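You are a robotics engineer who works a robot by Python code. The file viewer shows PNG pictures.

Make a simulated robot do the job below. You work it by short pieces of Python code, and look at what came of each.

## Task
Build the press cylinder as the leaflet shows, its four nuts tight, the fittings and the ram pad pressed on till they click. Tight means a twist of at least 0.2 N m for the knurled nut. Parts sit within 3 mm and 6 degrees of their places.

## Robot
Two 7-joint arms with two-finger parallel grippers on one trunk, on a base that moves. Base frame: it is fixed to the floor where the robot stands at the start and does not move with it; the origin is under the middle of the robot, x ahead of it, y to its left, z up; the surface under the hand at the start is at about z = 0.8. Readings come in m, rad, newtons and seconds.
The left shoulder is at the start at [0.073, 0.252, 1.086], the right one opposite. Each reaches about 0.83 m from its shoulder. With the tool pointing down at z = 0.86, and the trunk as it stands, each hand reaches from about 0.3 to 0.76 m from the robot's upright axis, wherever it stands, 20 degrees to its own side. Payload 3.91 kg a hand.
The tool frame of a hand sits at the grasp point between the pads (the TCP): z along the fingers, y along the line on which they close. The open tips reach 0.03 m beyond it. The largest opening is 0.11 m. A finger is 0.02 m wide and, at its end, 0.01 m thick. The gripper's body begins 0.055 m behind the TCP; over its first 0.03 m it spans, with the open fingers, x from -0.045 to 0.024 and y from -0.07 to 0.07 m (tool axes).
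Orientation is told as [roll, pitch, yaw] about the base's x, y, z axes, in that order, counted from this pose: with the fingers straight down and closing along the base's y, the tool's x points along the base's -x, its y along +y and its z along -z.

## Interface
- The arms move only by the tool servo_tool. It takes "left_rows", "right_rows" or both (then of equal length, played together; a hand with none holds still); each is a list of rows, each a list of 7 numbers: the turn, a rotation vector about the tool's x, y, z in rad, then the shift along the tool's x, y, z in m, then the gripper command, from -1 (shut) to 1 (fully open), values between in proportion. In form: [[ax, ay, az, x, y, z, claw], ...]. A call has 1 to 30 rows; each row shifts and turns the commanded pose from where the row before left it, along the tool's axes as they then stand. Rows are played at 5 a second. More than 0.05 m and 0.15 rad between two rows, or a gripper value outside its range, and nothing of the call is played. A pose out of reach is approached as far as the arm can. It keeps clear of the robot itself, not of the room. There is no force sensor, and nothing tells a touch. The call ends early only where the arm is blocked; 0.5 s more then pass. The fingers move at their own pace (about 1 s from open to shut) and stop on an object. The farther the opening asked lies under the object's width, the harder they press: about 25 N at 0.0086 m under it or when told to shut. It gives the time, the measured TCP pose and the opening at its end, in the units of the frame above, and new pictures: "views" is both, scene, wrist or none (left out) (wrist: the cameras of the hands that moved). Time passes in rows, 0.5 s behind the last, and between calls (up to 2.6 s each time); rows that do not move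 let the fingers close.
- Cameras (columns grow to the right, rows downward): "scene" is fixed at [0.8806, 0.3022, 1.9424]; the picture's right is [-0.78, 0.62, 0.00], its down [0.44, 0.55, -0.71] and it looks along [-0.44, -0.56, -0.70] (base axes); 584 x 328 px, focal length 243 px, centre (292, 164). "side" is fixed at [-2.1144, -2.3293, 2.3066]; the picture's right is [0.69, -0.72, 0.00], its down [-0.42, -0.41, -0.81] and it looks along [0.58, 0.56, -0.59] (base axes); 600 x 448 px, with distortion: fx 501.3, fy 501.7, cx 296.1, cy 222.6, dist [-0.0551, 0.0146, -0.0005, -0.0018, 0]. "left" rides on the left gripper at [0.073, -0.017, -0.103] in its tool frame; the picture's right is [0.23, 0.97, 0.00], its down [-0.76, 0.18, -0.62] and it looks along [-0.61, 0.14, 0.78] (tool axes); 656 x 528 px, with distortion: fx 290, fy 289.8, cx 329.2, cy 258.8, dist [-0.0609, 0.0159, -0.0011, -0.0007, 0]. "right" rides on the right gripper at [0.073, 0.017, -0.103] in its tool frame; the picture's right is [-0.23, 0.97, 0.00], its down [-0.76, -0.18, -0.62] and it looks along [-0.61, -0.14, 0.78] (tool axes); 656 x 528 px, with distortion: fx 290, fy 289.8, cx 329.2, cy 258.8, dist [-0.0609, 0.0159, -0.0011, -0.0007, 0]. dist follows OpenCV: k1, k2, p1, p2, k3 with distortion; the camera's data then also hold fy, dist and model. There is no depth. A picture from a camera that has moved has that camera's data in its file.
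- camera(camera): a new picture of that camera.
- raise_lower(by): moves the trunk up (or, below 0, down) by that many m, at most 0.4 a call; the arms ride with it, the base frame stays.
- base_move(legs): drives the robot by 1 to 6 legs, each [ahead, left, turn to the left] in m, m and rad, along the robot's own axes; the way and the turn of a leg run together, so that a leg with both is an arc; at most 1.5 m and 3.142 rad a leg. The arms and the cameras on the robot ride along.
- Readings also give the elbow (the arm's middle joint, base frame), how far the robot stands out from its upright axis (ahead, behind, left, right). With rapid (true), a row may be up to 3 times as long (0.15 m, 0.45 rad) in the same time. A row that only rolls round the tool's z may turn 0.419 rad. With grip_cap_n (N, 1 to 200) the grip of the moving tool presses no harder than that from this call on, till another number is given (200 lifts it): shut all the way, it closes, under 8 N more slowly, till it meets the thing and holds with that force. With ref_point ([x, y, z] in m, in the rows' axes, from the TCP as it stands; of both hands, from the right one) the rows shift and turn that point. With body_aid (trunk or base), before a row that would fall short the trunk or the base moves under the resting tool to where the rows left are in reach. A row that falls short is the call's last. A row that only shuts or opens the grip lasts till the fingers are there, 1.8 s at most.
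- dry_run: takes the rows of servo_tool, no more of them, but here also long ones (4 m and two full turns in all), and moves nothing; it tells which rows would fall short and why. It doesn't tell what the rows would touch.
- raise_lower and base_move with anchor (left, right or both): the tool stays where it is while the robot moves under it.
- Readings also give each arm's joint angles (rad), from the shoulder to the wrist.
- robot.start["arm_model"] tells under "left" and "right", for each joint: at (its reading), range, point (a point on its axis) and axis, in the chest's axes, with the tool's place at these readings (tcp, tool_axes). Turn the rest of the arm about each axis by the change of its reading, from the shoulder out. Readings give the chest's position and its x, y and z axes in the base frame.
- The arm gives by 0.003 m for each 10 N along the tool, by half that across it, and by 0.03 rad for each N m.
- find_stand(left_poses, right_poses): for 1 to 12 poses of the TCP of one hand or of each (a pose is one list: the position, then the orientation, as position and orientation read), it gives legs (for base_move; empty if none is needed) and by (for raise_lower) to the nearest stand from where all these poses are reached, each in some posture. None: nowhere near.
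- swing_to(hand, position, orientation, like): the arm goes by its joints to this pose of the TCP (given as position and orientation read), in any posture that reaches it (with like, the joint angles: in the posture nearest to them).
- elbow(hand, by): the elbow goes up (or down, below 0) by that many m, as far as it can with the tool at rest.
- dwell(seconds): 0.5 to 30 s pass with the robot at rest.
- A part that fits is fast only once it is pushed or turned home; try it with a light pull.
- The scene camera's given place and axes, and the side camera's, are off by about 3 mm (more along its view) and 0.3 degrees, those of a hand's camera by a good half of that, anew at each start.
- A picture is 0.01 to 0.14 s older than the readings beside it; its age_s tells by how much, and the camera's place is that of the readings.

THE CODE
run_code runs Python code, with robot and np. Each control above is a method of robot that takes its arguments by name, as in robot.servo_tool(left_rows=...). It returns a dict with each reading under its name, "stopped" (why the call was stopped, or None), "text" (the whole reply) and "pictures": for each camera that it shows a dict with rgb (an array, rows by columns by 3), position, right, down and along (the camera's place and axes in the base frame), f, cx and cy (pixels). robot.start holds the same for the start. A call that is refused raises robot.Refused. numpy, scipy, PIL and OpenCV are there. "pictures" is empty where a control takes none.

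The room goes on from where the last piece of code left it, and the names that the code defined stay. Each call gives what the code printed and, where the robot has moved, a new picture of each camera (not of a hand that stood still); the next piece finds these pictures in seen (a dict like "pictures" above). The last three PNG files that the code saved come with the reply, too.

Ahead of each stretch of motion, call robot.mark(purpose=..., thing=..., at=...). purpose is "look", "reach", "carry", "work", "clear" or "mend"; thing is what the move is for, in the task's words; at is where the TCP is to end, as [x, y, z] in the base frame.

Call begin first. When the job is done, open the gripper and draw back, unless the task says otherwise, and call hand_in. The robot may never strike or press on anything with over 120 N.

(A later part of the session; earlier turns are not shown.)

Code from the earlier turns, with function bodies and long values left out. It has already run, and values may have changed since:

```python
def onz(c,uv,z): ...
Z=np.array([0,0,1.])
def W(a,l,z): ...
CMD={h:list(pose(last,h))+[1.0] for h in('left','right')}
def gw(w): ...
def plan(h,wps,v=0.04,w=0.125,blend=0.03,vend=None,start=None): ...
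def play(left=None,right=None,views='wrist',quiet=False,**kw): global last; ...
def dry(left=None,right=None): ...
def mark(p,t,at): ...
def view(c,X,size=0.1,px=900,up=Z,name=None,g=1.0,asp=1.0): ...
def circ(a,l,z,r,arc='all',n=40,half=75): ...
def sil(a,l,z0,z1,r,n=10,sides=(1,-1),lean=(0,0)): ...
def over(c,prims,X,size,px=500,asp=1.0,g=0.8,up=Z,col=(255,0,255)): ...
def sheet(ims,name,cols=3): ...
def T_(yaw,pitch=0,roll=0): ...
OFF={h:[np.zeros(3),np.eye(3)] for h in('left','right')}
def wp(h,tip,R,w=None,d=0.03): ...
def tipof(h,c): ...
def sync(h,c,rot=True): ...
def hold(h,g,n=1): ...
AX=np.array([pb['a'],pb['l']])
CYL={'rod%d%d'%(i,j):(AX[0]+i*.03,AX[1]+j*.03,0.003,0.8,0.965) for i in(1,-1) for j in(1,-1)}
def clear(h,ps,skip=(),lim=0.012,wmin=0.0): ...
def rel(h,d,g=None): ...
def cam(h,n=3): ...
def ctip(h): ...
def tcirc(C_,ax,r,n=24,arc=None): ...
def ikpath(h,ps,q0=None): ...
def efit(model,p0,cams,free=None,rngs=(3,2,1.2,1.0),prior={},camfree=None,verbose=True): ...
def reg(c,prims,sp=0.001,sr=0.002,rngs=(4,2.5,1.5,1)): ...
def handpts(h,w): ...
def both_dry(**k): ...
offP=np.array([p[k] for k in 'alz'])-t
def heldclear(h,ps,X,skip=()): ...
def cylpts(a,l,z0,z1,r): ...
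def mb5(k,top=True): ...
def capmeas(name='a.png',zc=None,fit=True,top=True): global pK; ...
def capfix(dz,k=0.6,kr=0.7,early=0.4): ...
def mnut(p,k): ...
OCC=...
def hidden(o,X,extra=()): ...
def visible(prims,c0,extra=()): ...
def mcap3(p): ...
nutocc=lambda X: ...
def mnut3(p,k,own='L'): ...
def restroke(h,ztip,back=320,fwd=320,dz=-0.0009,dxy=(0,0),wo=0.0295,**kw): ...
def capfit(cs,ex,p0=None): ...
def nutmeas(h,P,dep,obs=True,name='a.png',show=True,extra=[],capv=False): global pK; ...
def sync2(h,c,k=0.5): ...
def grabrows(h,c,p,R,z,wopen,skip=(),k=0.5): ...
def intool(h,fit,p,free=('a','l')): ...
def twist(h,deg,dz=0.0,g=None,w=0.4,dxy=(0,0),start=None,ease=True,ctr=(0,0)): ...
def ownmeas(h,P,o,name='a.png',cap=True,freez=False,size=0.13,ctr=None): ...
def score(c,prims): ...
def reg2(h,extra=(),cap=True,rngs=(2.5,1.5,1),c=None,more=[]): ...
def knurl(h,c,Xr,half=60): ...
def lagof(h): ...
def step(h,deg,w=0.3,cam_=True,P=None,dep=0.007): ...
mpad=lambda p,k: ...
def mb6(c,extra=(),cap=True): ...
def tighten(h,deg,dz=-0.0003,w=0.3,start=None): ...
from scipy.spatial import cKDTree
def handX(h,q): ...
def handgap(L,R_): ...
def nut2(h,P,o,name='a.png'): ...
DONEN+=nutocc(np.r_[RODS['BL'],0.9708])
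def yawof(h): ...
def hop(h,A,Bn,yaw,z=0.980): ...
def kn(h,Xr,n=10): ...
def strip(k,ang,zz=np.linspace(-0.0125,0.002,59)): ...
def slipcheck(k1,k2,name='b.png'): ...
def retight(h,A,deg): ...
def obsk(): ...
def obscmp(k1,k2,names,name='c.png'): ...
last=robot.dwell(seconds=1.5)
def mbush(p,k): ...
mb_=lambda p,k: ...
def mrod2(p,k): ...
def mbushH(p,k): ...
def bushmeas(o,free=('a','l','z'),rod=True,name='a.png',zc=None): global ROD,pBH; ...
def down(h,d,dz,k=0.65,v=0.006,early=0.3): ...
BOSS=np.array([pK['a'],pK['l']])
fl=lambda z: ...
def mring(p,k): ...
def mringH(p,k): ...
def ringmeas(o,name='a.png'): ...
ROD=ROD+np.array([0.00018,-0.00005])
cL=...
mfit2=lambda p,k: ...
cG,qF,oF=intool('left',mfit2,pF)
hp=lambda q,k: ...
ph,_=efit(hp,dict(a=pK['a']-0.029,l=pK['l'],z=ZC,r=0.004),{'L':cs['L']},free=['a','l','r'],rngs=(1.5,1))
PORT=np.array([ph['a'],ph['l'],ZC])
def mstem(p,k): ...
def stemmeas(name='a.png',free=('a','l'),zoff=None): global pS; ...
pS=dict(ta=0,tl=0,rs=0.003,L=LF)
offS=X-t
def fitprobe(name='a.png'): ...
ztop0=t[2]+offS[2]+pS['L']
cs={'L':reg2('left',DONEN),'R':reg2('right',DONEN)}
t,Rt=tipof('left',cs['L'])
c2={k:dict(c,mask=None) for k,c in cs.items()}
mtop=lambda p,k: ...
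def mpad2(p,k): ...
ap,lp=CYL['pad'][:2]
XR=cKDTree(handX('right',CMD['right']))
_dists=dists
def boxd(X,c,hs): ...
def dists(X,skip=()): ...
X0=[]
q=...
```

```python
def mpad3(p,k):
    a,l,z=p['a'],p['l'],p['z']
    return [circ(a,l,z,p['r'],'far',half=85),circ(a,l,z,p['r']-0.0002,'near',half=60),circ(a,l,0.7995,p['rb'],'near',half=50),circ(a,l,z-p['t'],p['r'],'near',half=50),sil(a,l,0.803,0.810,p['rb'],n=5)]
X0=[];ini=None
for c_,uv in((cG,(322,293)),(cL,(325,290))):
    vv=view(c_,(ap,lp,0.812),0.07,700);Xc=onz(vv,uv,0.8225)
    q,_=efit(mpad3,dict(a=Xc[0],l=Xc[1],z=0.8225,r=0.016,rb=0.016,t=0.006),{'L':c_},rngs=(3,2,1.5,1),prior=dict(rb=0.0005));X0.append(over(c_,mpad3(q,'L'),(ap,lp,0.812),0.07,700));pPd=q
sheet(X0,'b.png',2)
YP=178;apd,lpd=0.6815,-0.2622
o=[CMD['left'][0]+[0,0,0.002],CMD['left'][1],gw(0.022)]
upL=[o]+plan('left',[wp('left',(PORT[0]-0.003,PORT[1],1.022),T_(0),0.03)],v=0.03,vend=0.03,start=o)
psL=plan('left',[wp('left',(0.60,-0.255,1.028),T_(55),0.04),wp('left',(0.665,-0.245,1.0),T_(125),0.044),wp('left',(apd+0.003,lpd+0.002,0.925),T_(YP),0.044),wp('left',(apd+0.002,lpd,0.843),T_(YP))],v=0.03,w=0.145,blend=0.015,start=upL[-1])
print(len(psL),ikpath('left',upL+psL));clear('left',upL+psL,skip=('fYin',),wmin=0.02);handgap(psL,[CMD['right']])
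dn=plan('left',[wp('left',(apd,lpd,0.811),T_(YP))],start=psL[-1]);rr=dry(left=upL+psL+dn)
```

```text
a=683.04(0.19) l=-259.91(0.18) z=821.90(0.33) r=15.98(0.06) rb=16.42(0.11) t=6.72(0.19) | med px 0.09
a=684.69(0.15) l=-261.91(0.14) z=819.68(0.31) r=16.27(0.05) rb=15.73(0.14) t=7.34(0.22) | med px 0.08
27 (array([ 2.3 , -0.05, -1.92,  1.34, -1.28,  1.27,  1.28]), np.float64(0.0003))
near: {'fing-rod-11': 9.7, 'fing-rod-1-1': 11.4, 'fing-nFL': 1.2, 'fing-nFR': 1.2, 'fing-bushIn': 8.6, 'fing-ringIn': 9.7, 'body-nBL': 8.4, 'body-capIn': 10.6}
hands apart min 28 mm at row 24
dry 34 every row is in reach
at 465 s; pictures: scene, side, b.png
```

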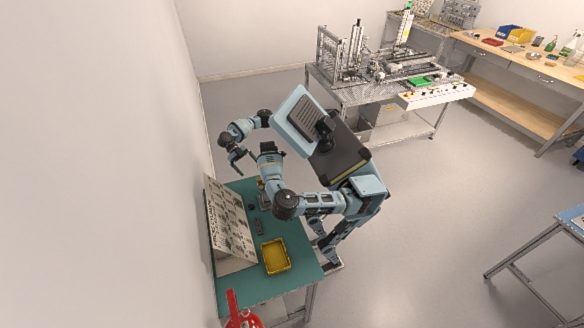

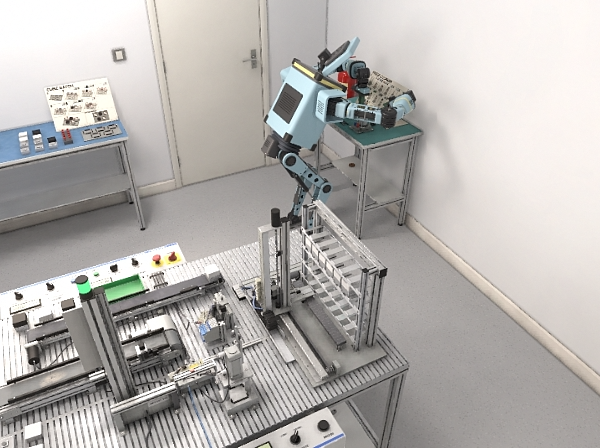

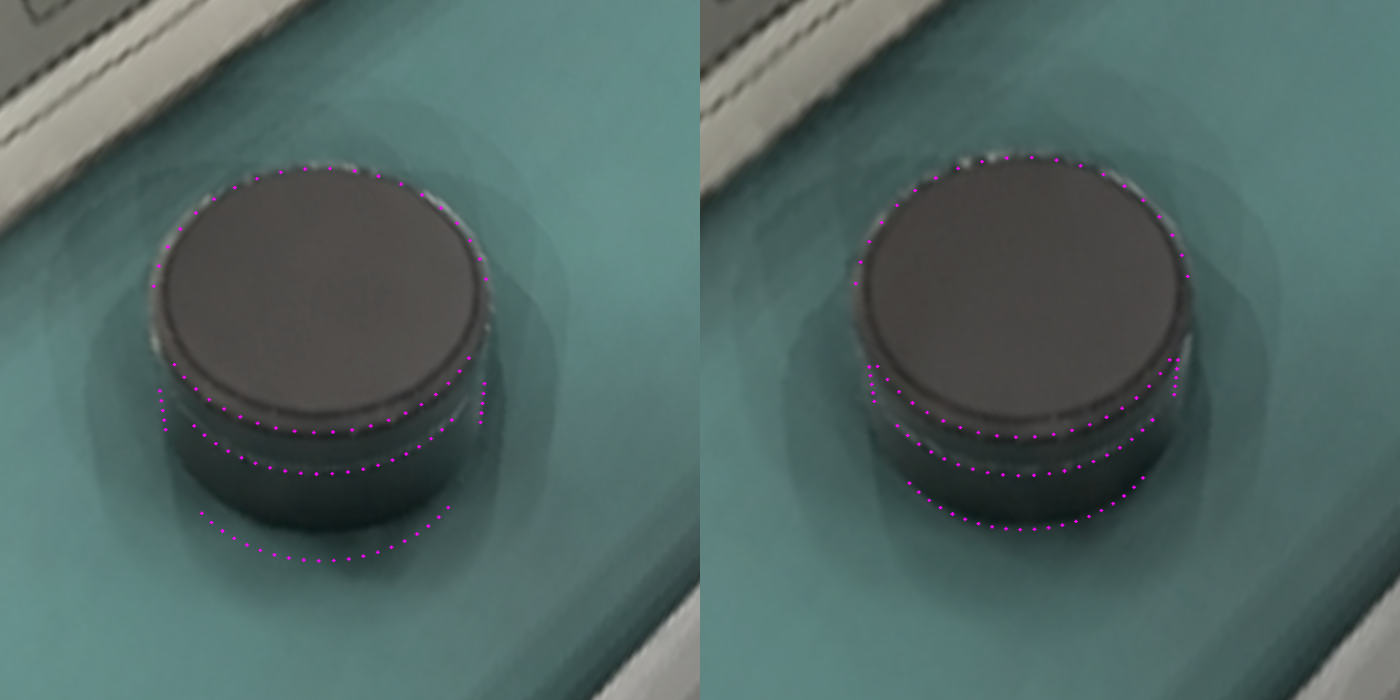

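```python
apd=0.683
o=[CMD['left'][0],CMD['left'][1],gw(0.021)]
upL=[o]+plan('left',[wp('left',(PORT[0]-0.003,PORT[1],1.022),T_(0),0.028)],v=0.025,vend=0.025,start=o)
psL=plan('left',[wp('left',(0.60,-0.255,1.028),T_(55),0.04),wp('left',(0.665,-0.245,1.0),T_(125),0.044),wp('left',(apd+0.002,lpd+0.002,0.925),T_(YP),0.044),wp('left',(apd+0.001,lpd,0.843),T_(YP))],v=0.03,w=0.145,blend=0.015,start=upL[-1])
mark('clear','yellow fitting',W(PORT[0],PORT[1],1.052));play(left=upL,views='none')
mark('reach','ram pad',W(apd,lpd,0.809+0.03));play(left=psL,grip_cap_n=200)
cL=cam('left');print(tipof('left',cL)[0]);cO=reg2('right',DONEN)
sheet([over(cL,[],(apd,lpd,0.812),0.07,600),over(cO,[],(apd,lpd,0.82),0.07,600),over(cO,mb6(cO,DONEN),(AX[0],AX[1],0.97),0.13,600)],'e.png',3)
```

```text
left B [ 0.5576 -0.279   1.0518] err mm [ 1.5  0.7 -1.2] deg [-0.46 -0.06  0.04] w 0.0274 q [ 2.38 -0.01 -1.38  1.65 -1.28  1.72 -1.43] t 467.1
left B [ 0.6875 -0.2652  0.8722] err mm [ 3.3 -1.  -1.8] deg [-0.23  0.01 -0.12] w 0.0443 q [ 2.29 -0.05 -1.93  1.32 -1.28  1.27  1.26] t 472.9
[ 0.6854 -0.2672  0.8419]
reg [ 1.9 -2.  -2.6] [1.1 1.2 0.4] score [213, 213, 213]
at 473 s; pictures: scene, left, side, e.png
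```

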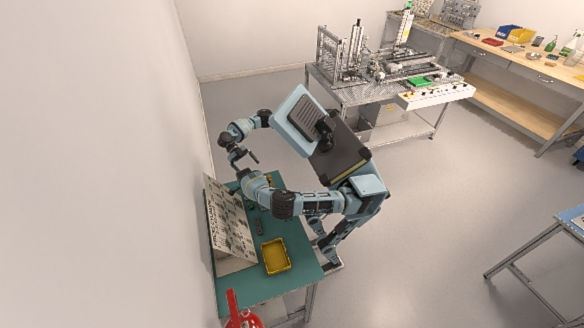

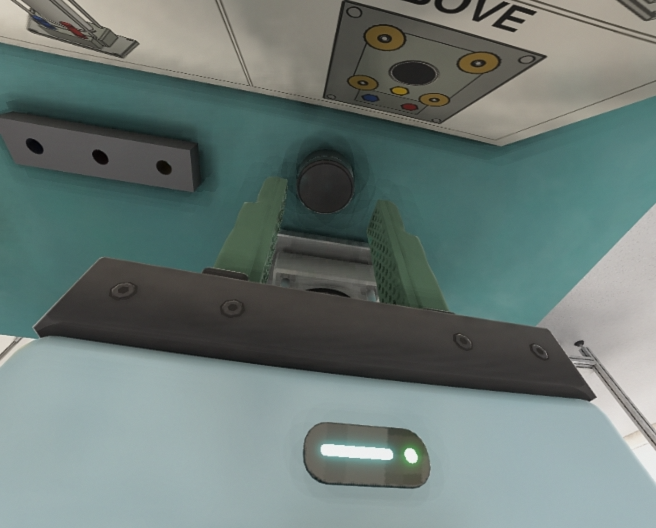

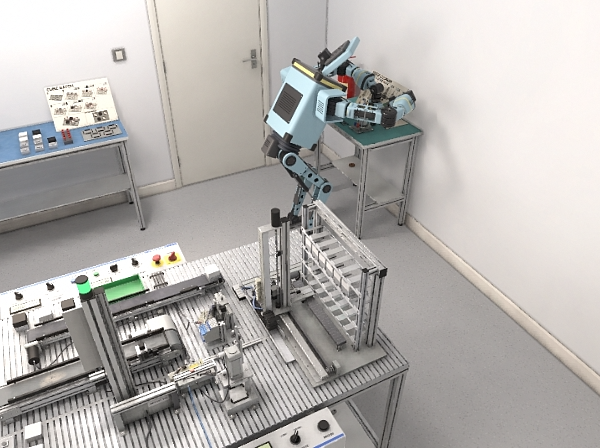

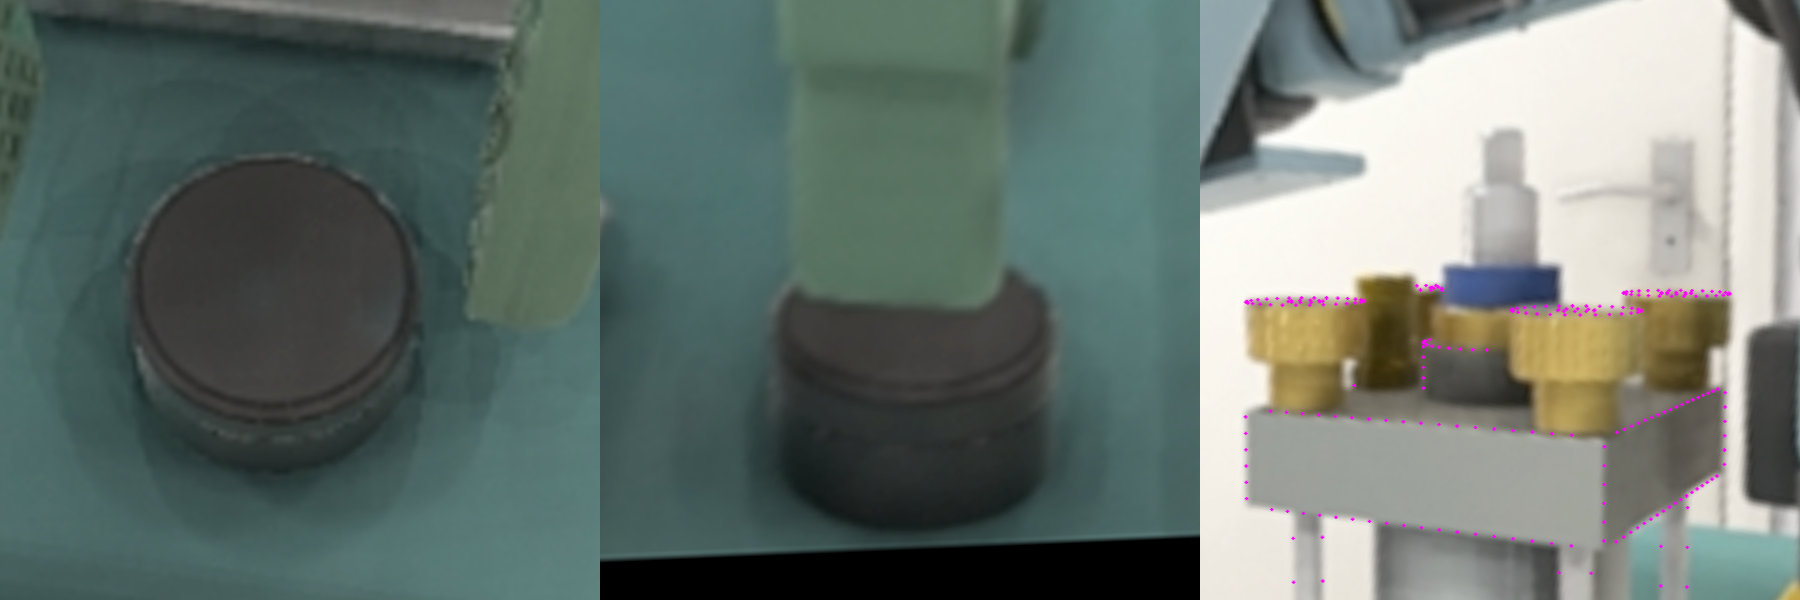

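```python
def mpad4(p,k):
    a,l,z=p['a'],p['l'],p['z']
    out=[circ(a,l,z-0.001,p['r'],'far',half=85),circ(a,l,z,p['ri'],n=30),circ(a,l,p['zt'],p['r'],'near',half=50)]
    return out if k=='L' else [circ(a,l,z,p['ri'],'near',half=60),circ(a,l,p['zt'],p['r'],'near',half=60),sil(a,l,0.803,0.816,p['r'],n=8)]
vv=view(cL,(apd,lpd,0.812),0.07,600);Xc=onz(vv,(274,281),0.8195)
pPd,_=efit(mpad4,dict(a=Xc[0],l=Xc[1],z=0.8195,r=0.016,ri=0.0148,zt=0.7995),{'L':cL},free=['a','l','z','r','ri'],rngs=(2,1.5,1),prior=dict(z=0.001))
vv=view(cO,(apd,lpd,0.82),0.07,600);Xc=onz(vv,(312,318),0.8195)
pPo,_=efit(mpad4,dict(pPd,a=Xc[0],l=Xc[1]),{'R':dict(cO,mask=None)},free=['a','l','z','r'],rngs=(2,1.5,1),prior=dict(z=0.001))
ims=[over(cL,mpad4(pPd,'L'),(apd,lpd,0.812),0.06,600),over(cO,mpad4(pPo,'R'),(apd,lpd,0.815),0.06,600)]
print('pad from tip',np.round((np.array([pPd[k] for k in 'alz'])-tipof('left',cL)[0])*1e3,1))
sheet(ims,'a.png',2)
```

```text
a=684.87(0.18) l=-264.93(0.06) z=821.40(0.51) r=15.80(0.12) ri=14.53(0.06) | med px 0.11
a=684.72(0.08) l=-264.37(0.18) z=820.08(0.18) r=15.78(0.11) | med px 0.09
pad from tip [ -0.5   2.3 -20.5]
at 473 s; pictures: a.png
```

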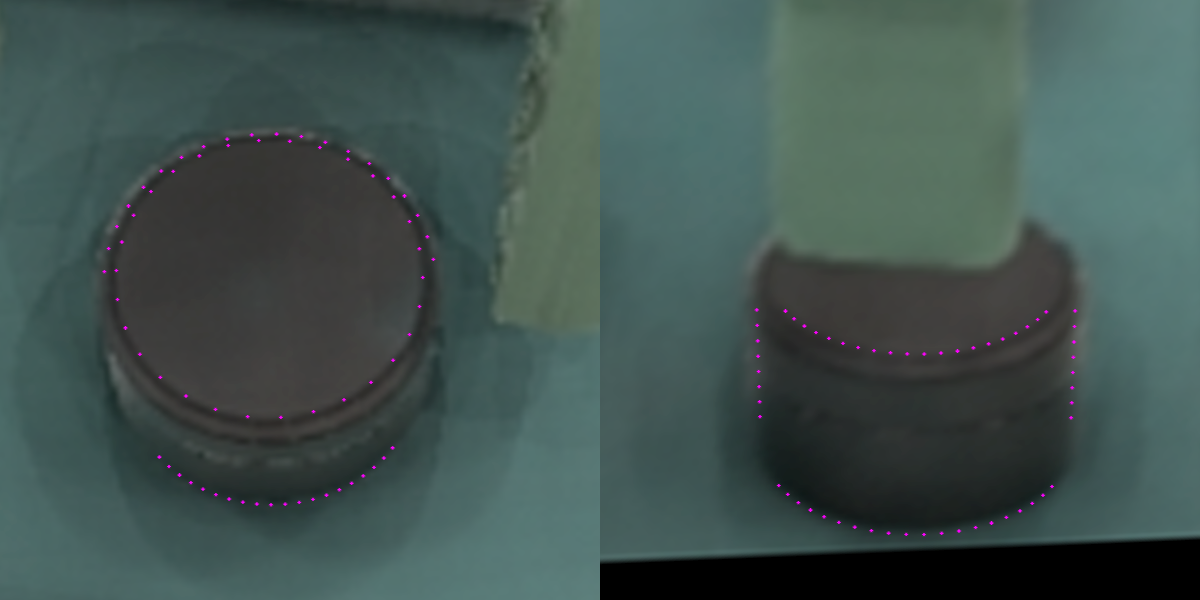

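```python
gl=grabrows('left',cL,pPd,T_(YP),0.8095,0.041,('pad',),k=0.6)
play(left=gl+[[gl[-1][0],gl[-1][1],-1.0]])
cG,qP,oP=intool('left',mpad4,pPd)
sheet([over(cG,mpad4(qP,'L'),(qP['a'],qP['l'],0.812),0.06,600)],'a.png',1)
del CYL['pad']
HP=0.021;OFFp=[x.copy() for x in OFF['left']]
up=plan('left',[rel('left',(0.002,0,0.11))],v=0.035,vend=0.035)
OFF['left']=[np.array([-0.6,-0.3,-0.3])*1e-3,np.eye(3)]
sh=-(T_(YP)@np.r_[oP[:2],0]);zt=1.008+0.0045+HP+oP[2]
psP=up+plan('left',[wp('left',(0.672,-0.266,1.005),T_(YP)),wp('left',(0.635,-0.273,zt+0.012),T_(YP)),wp('left',np.r_[ROD,zt+0.012]+sh,T_(YP)),wp('left',np.r_[ROD,zt]+sh,T_(YP))],v=0.035,vend=0.004,blend=0.02,start=up[-1])
heldclear('left',psP,np.vstack([cylpts(0,0,0.03+oP[2],0.03+oP[2]+HP,0.016),[[0,0,0.03+oP[2]+HP]]]));okP=both_dry(left=psP,wmin={'left':0.032});handgap(psP,[CMD['right']]);print(len(psP),zt,okP)
```

```text
left OFF [0.05 2.51 1.37] rot deg [ 0.22 -0.14  0.07]
near: {'fing-table': 10.0, 'body-nBL': 9.2, 'body-capIn': 11.3, 'cam-leaflet': 10.7}
left B [ 0.684  -0.2631  0.8384] err mm [-0.9 -0.6 -2.5] deg [-0.23  0.01 -0.12] w 0.0327 q [ 2.24 -0.06 -1.96  1.31 -1.32  1.23  1.27] t 474.6
left tip [ 683.9 -263.3  810.4] in tool [  0.2   -0.35 -11.04] tilt [-0.16 -0.18]
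held near: {'pisTop': 4.5}
near: {'body-nBL': 10.7}
dry 13 every row is in reach
hands apart min 28 mm at row 2
13 1.0224562554426528 True
at 475 s; pictures: scene, left, side, a.png
```

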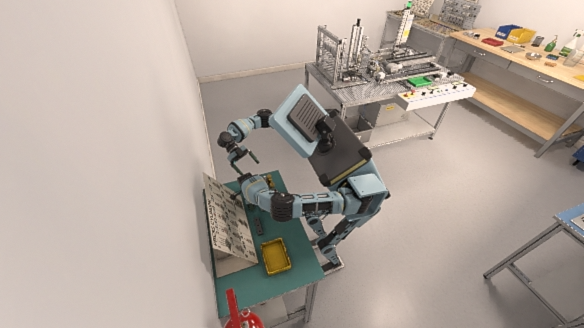

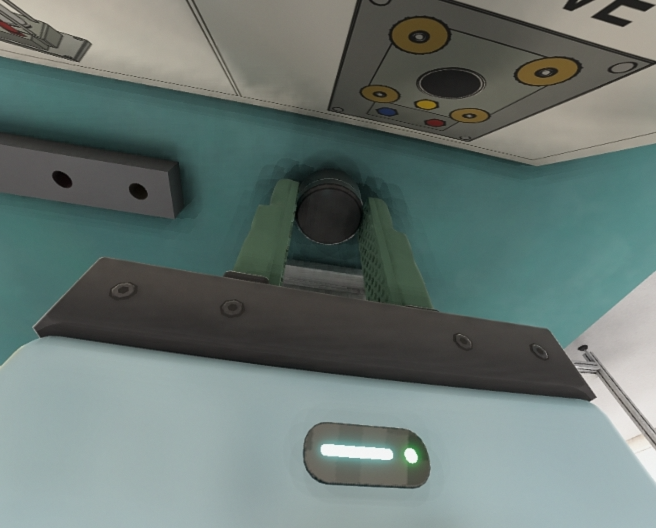

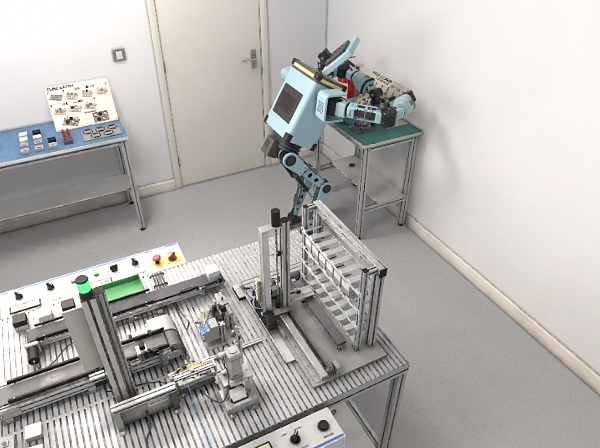

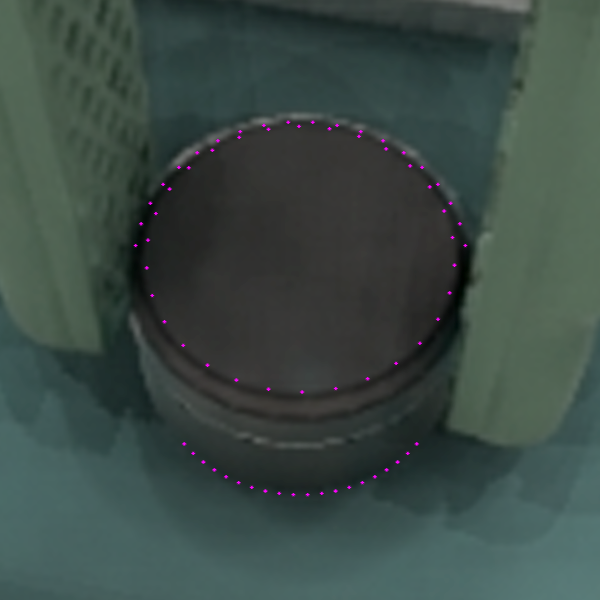

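```python
mark('carry','ram pad',W(*ROD,1.008+0.03))
play(left=psP)
def mpadH(p,k):
    a,l,z=p['a'],p['l'],p['z']   # z = underside
    if k=='L': return [circ(a,l,z+p['H'],0.01453,n=30),circ(a,l,z,p['r'],'near',half=55)]
    return [sil(a,l,z+0.0015,z+0.006,p['r'],n=10),circ(a,l,z,p['r'],'near',half=60)]
def mthin(p,k): return [sil(p['a'],p['l'],0.9965,p['z1'],0.005,n=8),sil(p['a'],p['l'],0.980,0.992,0.008,n=8)]
def padmeas(free=('a','l','z'),name='a.png'):
    global pPH,offP
    g=ctip('left')+offP;ex=DONEN+[(g[0],g[1],0.0175,g[2],g[2]+HP)]
    cs={'L':reg2('left',ex),'R':reg2('right',ex)};t,Rt=tipof('left',cs['L']);g=t+offP
    q,_=efit(mpadH,dict(pPH,a=g[0],l=g[1],z=g[2]),cs,free=list(free),rngs=(3,2,1.5,1),prior=dict(z=0.002,H=0.001),verbose=len(free)>3);pPH=q
    X=np.array([q[k] for k in 'alz'])
    print('pad-ROD',np.round((X[:2]-ROD)*1e3,2),'underside %.2f'%(X[2]*1e3),'off',np.round((X-t)*1e3,2),'tip z %.2f'%(t[2]*1e3),'give %.1f'%((t[2]-ctip('left')[2])*1e3),'tilt',np.round(np.degrees(Rt[:2,2]),2))
    sheet([over(cs[k],mpadH(q,k)+(mthin(dict(a=ROD[0],l=ROD[1],z1=1.005),k) if k=='R' else []),(AX[0],AX[1],1.003),0.08,800) for k in cs],name,2);return X,t,cs
offP=np.array([0.0002,0.0002,-0.0100]);pPH=dict(H=HP,r=0.0163)
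X,t,cs=padmeas(free=('a','l','z','r','H'));offP=X-t
pr,_=efit(mthin,dict(a=ROD[0],l=ROD[1],z1=1.005),{'R':cs['R']},free=['a'],rngs=(1.5,1));print((pr['a']-ROD[0])*1e3)
```

```text
left B [ 0.5873 -0.2794  1.0533] err mm [-0.1 -0.7  1.1] deg [-0.22  0.12 -0.06] w 0.0329 q [ 2.62 -0.01 -1.68  1.55 -1.04  1.48  1.47] t 477.6
reg [1.1 0.6 0.8] [ 0.2 -1.4 -3.6] score [141, 140, 140]
reg [ 1.5 -1.9 -2.1] [ 0.4 -0.8 -0.2] score [213, 212, 212]
a=586.69(0.07) l=-277.72(0.10) z=1012.99(0.10) r=16.67(0.05) H=21.83(0.18) | med px 0.10
pad-ROD [-1.49  0.3 ] underside 1012.99 off [ -1.     0.05 -11.11] tip z 1024.10 give 1.6 tilt [-0.07 -0.19]
a=588.17(0.08) | med px 0.12
-0.009865759073468539
at 478 s; pictures: scene, left, side, a.png
```

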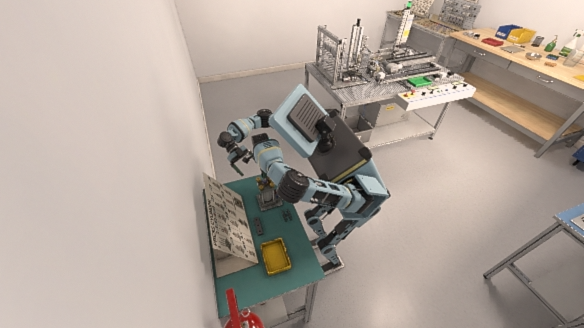

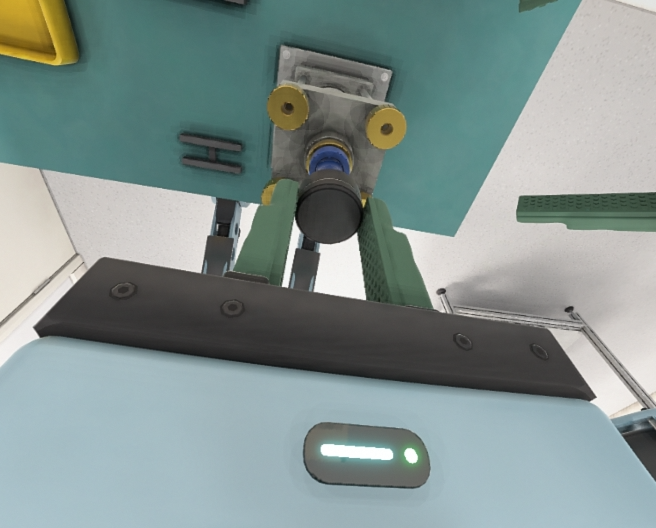

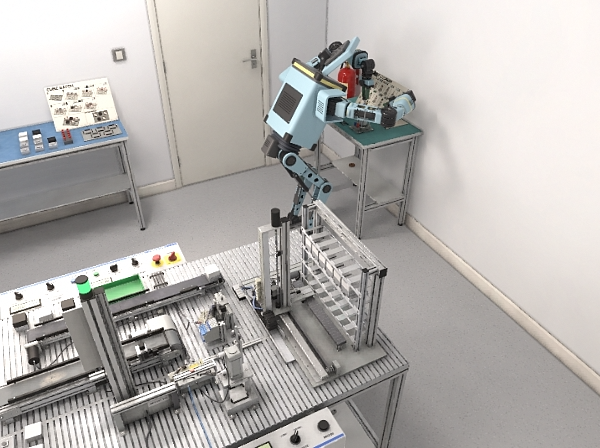

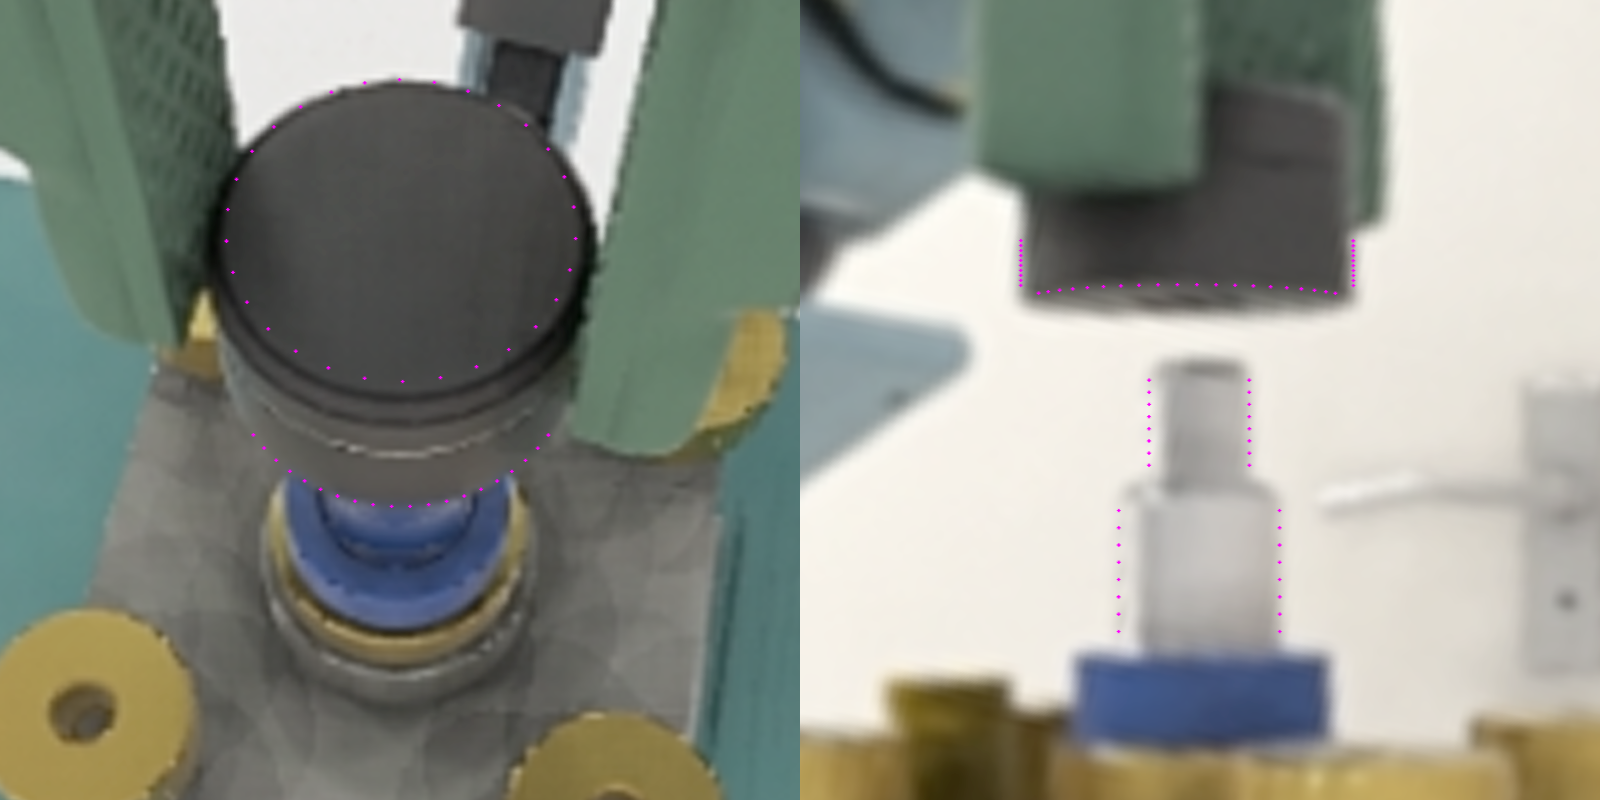

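```python
def mpadH(p,k):
    a,l,z=p['a'],p['l'],p['z']
    if k=='L': return [circ(a,l,z+p['H'],p['ri'],'near',half=80),circ(a,l,z+p['H2'],p['r'],'near',half=55),circ(a,l,z,p['r'],'near',half=55)]
    return [sil(a,l,z+0.0015,z+0.006,p['r'],n=10),circ(a,l,z,p['r'],'near',half=60)]
pPH=dict(pPH,ri=0.0155,H=0.0212,H2=0.0135)
X,t,cs=padmeas(free=('a','l','z','r','ri','H2'),name='b.png');offP=X-t
sync('left',cs['L'],rot=False)
down('left',X[:2]-ROD,1.0092-X[2],k=0.65,v=0.002,early=0.5)
X,t,cs=padmeas()
```

```text
reg [0.9 0.7 0.7] [ 0.1 -1.7 -2.9] score [142, 142, 143]
reg [ 1.4 -1.8 -2.1] [ 0.2 -0.9 -0.4] score [209, 209, 209]
a=586.80(0.07) l=-278.06(0.08) z=1012.97(0.10) r=16.60(0.05) ri=15.44(0.08) H2=13.11(0.21) | med px 0.10
pad-ROD [-1.38 -0.04] underside 1012.97 off [ -0.81  -0.27 -11.04] tip z 1024.01 give 1.6 tilt [-0.06 -0.2 ]
left tip [ 587.61 -277.79 1024.01] off mm [-0.25 -0.87 -1.86] rot deg [ 0.2  -0.06 -0.  ]
left B [ 0.5881 -0.2787  1.0479] err mm [-0.2 -0.  -0.5] deg [-0.23  0.01 -0.12] w 0.0329 q [ 2.62 -0.   -1.69  1.55 -1.05  1.47  1.47] t 478.7
reg [0.3 0.1 1.4] [ 0.6  0.5 -0.2] score [143, 142, 142]
reg [ 1.4 -1.8 -2.2] [ 0.7 -1.4  0.3] score [207, 207, 207]
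pad-ROD [0.23 0.68] underside 1006.06 off [ -0.97  -0.02 -12.8 ] tip z 1018.86 give -1.4 tilt [-0.02 -0.17]
at 479 s; pictures: scene, left, side, b.png, a.png
```

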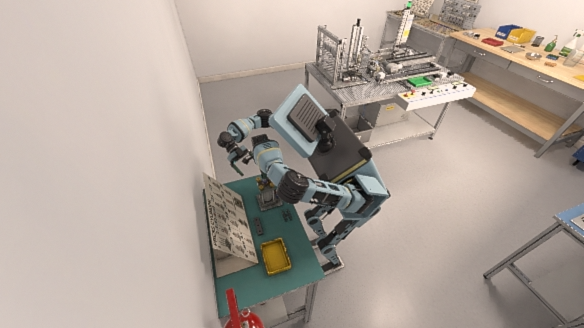

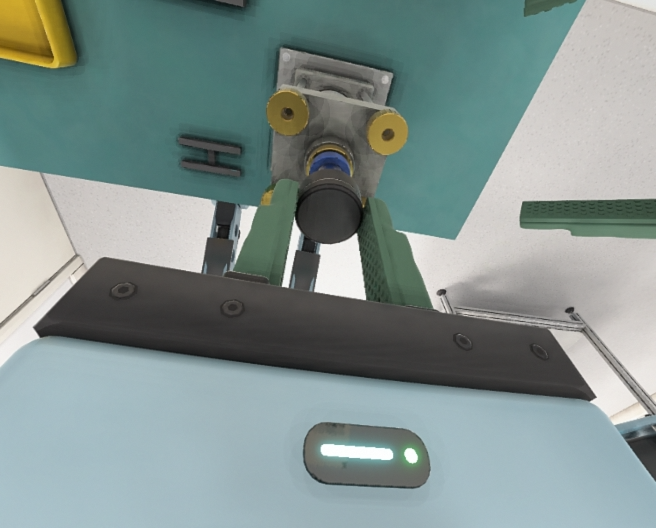

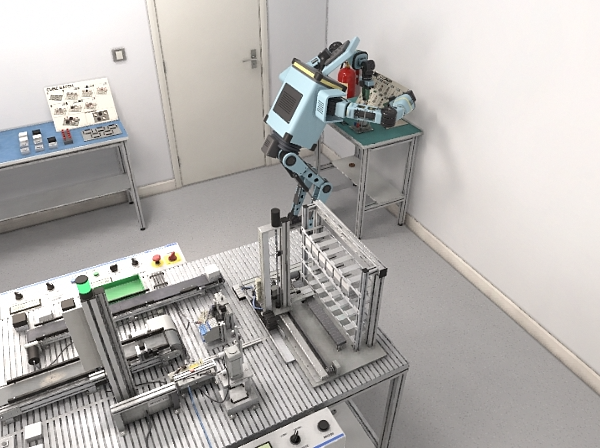

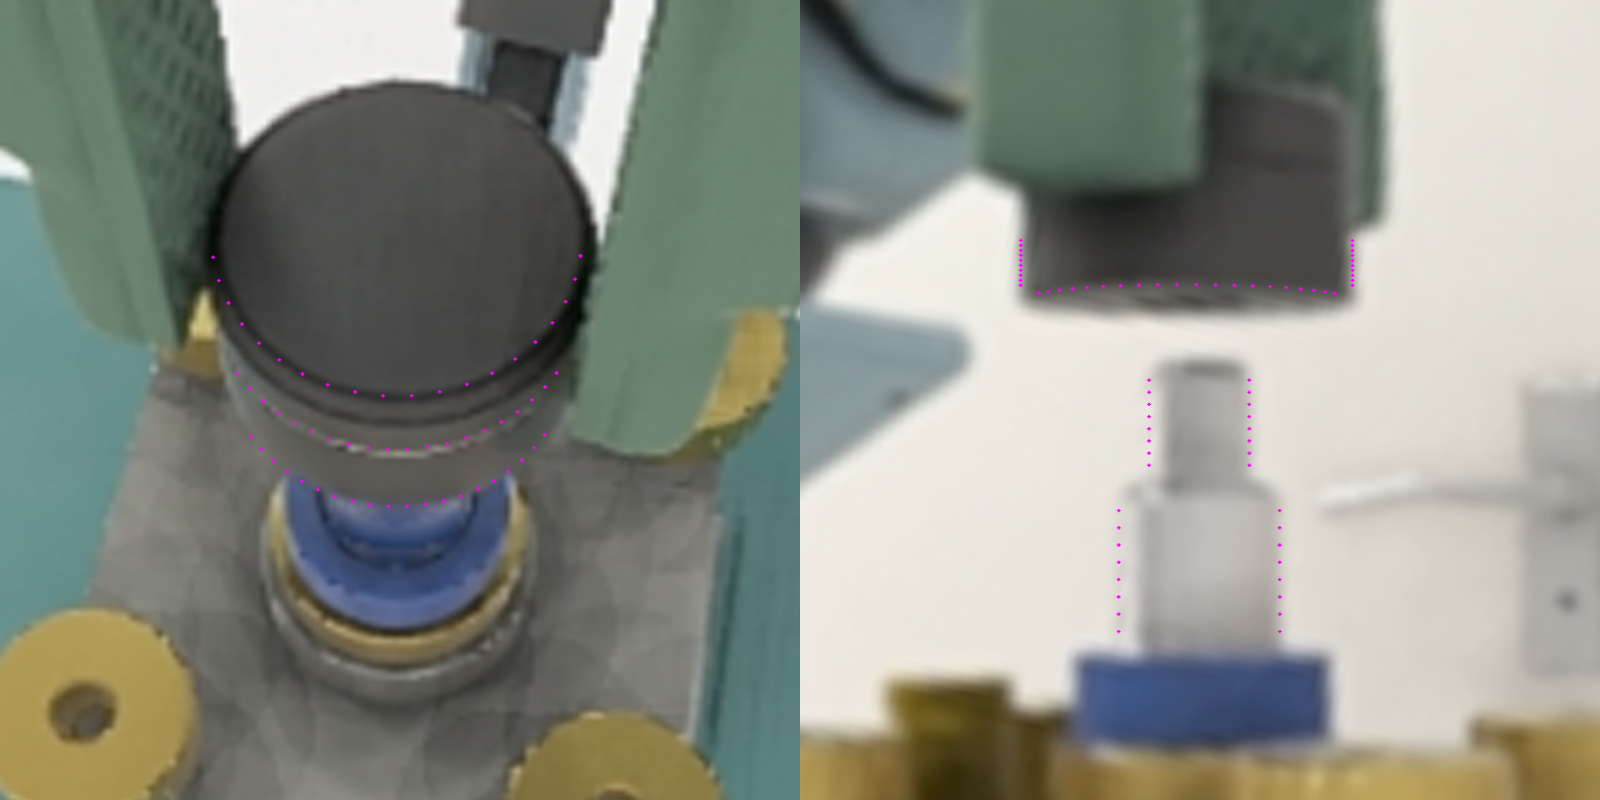

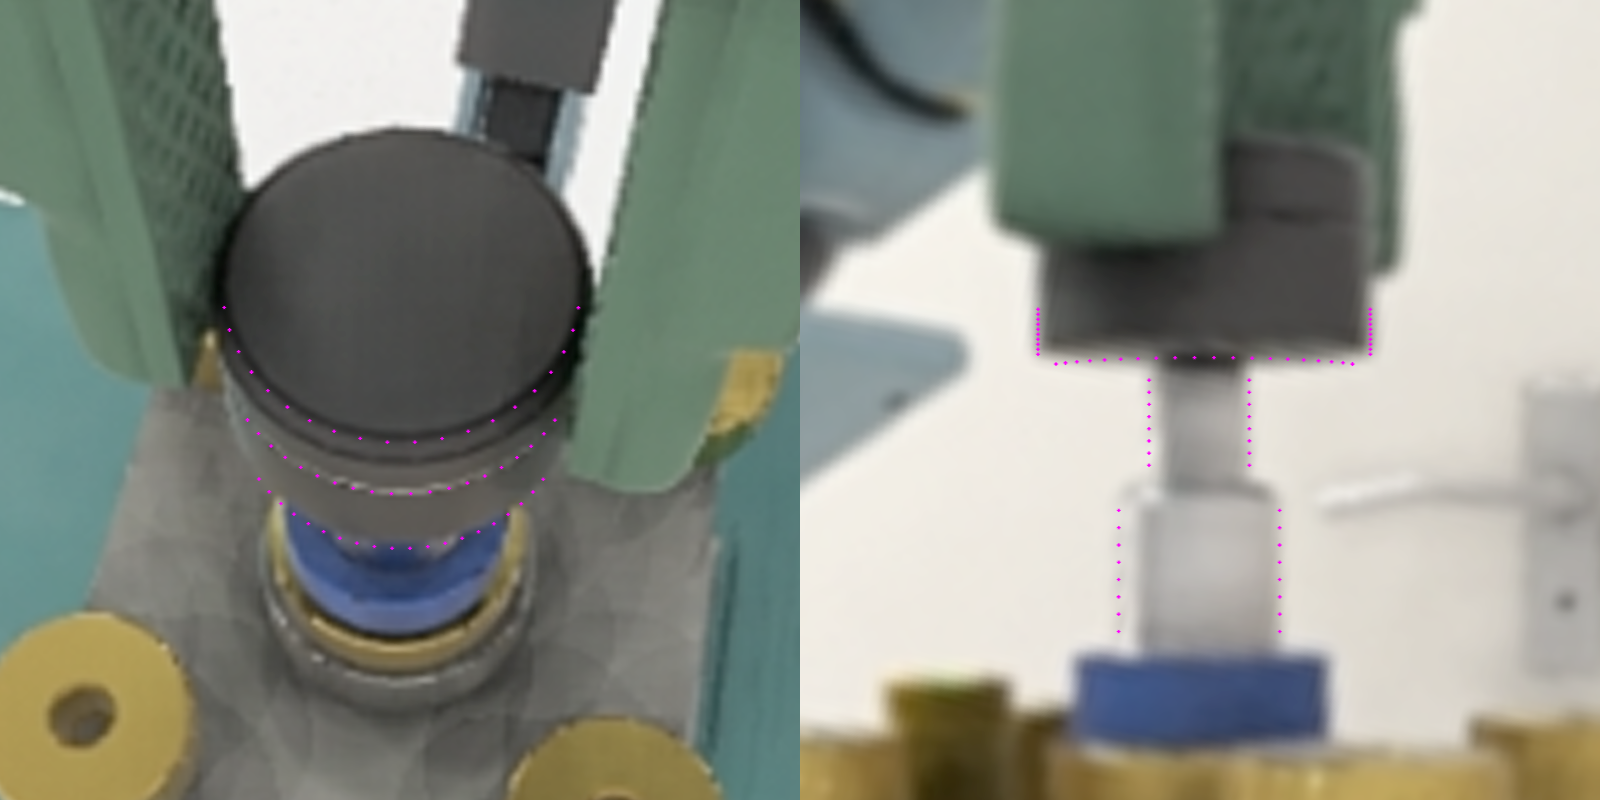

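```python
sync('left',cs['L'],rot=False)
def padprobe(name='a.png'):
    g=ctip('left')+offP;ex=DONEN+[(g[0],g[1],0.0175,g[2],g[2]+HP)]
    cs={'L':reg2('left',ex),'R':reg2('right',ex)};t,Rt=tipof('left',cs['L']);g=t+offP
    m=lambda p,k:[circ(ROD[0],ROD[1],p['z'],0.0166,'near',half=60)]
    q,_=efit(m,dict(z=g[2]),{'R':cs['R']},rngs=(1.2,1),verbose=False)
    print('via tip: pad-ROD',np.round((g[:2]-ROD)*1e3,2),'underside %.2f, side view %.2f'%(g[2]*1e3,q['z']*1e3),'give %.1f'%((t[2]-ctip('left')[2])*1e3),'w',last['left_grip_width'])
    sheet([over(cs[k],mpadH(dict(pPH,a=g[0],l=g[1],z=g[2]),k)+([circ(*ROD,0.995,0.008,'near')] if k=='R' else []),(AX[0],AX[1],1.0),0.08,800) for k in cs],name,2);return g,t,cs
down('left',(0.0003,0.0006),-0.005,k=0.55,v=0.002,early=0.2)
g,t,cs=padprobe()
```

```text
left tip [ 589.39 -277.32 1018.86] off mm [-1.13 -1.31 -0.47] rot deg [ 0.17 -0.02 -0.02]
left B [ 0.5878 -0.2791  1.0453] err mm [-0.3 -0.1  1.9] deg [-0.23  0.01 -0.12] w 0.0329 q [ 2.61 -0.01 -1.69  1.56 -1.06  1.47  1.48] t 479.8
reg [0.1 0.8 1.3] [ 0.9 -0.  -1.2] score [145, 145, 135]
reg [ 1.6 -1.9 -2.1] [ 0.2 -0.7  0.4] score [207, 207, 207]
via tip: pad-ROD [-0.5  -0.67] underside 1003.84, side view 1003.20 give 1.0 w 0.0329
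at 480 s; pictures: scene, left, side, a.png
```

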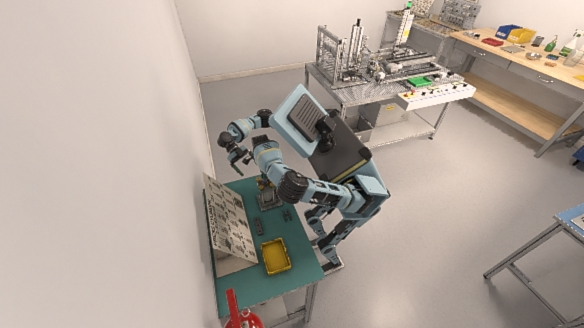

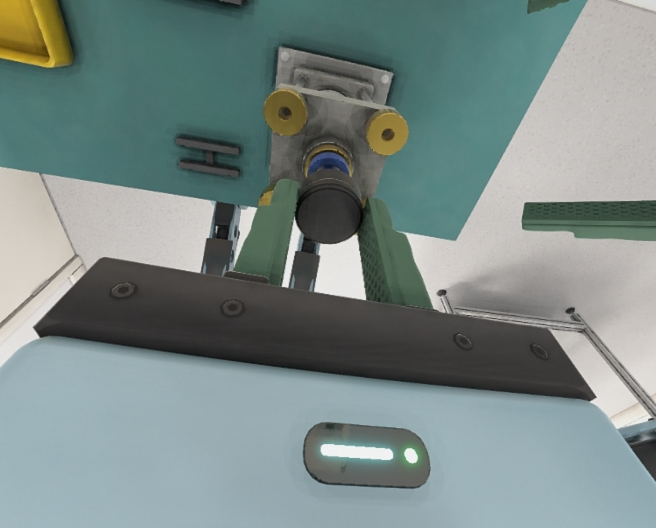

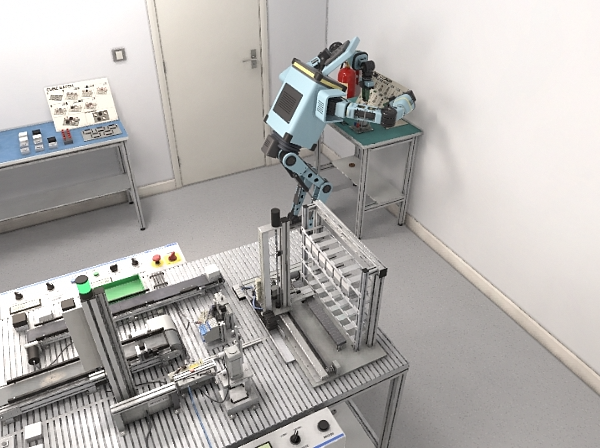

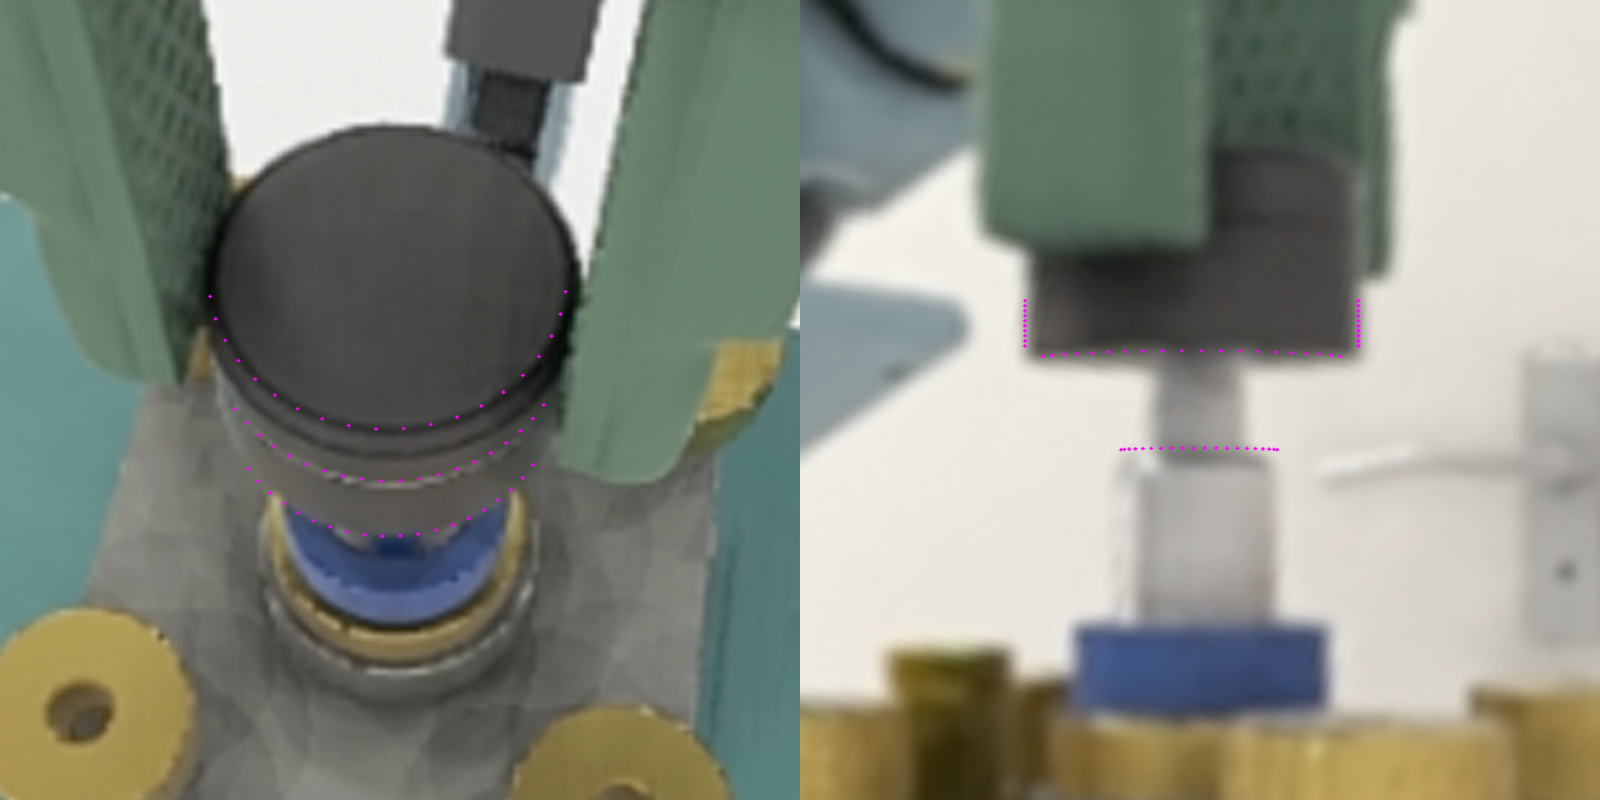

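```python
play(left=plan('left',[rel('left',(0.0002,0.0003,-0.0075))],v=0.003,vend=0.002))
g,t,cs=padprobe('c.png')
if t[2]-ctip('left')[2]<0.004:
    mark('work','ram pad',W(*ROD,0.9945+0.011+0.03))
    play(left=plan('left',[rel('left',(0,0,-0.0065))],v=0.0025,vend=0.002))
    g,t,cs=padprobe('b.png')
    gv=t[2]-ctip('left')[2]
    if np.hypot(*(g[:2]-ROD))<0.0012:
        play(left=plan('left',[rel('left',(0,0,-(0.0098-gv)))],v=0.0025,vend=0.002))
        g,t,cs=padprobe()
```

```text
left B [ 0.588  -0.2786  1.0365] err mm [-0.3  0.   0.6] deg [-0.23  0.01 -0.12] w 0.0329 q [ 2.62 -0.01 -1.71  1.57 -1.05  1.44  1.48] t 481.0
reg [0.3 2.8 1.5] [ 0.9 -1.8  0.4] score [122, 135, 125]
reg [ 1.5 -1.8 -2.1] [-0.2 -0.5 -0.2] score [211, 211, 211]
via tip: pad-ROD [-0.03 -0.18] underside 996.02, side view 995.69 give 0.7 w 0.0329
left B [ 0.5874 -0.2784  1.0352] err mm [-0.9  0.3  5.8] deg [-0.35 -0.1  -0.06] w 0.0331 q [ 2.61 -0.01 -1.72  1.57 -1.06  1.44  1.48] t 482.0
reg [0.7 1.5 1.4] [-0.4 -0.6 -0.2] score [140, 134, 140]
reg [ 1.5 -1.9 -2. ] [-0.2 -0.9  0. ] score [213, 212, 212]
via tip: pad-ROD [-0.13 -0.34] underside 994.89, side view 994.63 give 6.1 w 0.0331
left B [ 0.5895 -0.2782  1.0333] err mm [1.2 0.5 7.6] deg [-0.47 -0.27 -0.  ] w 0.0331 q [ 2.61 -0.   -1.72  1.57 -1.06  1.43  1.48] t 483.1
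reg [1.1 0.5 0.2] [ 0.8 -1.5 -1.4] score [135, 136, 137]
reg [ 1.2 -0.8 -0.7] [-0.1  1.2 -0.7] score [216, 216, 216]
via tip: pad-ROD [0.55 0.09] underside 993.42, side view 992.87 give 8.3 w 0.0331
at 483 s; pictures: scene, left, side, c.png, b.png, a.png
```

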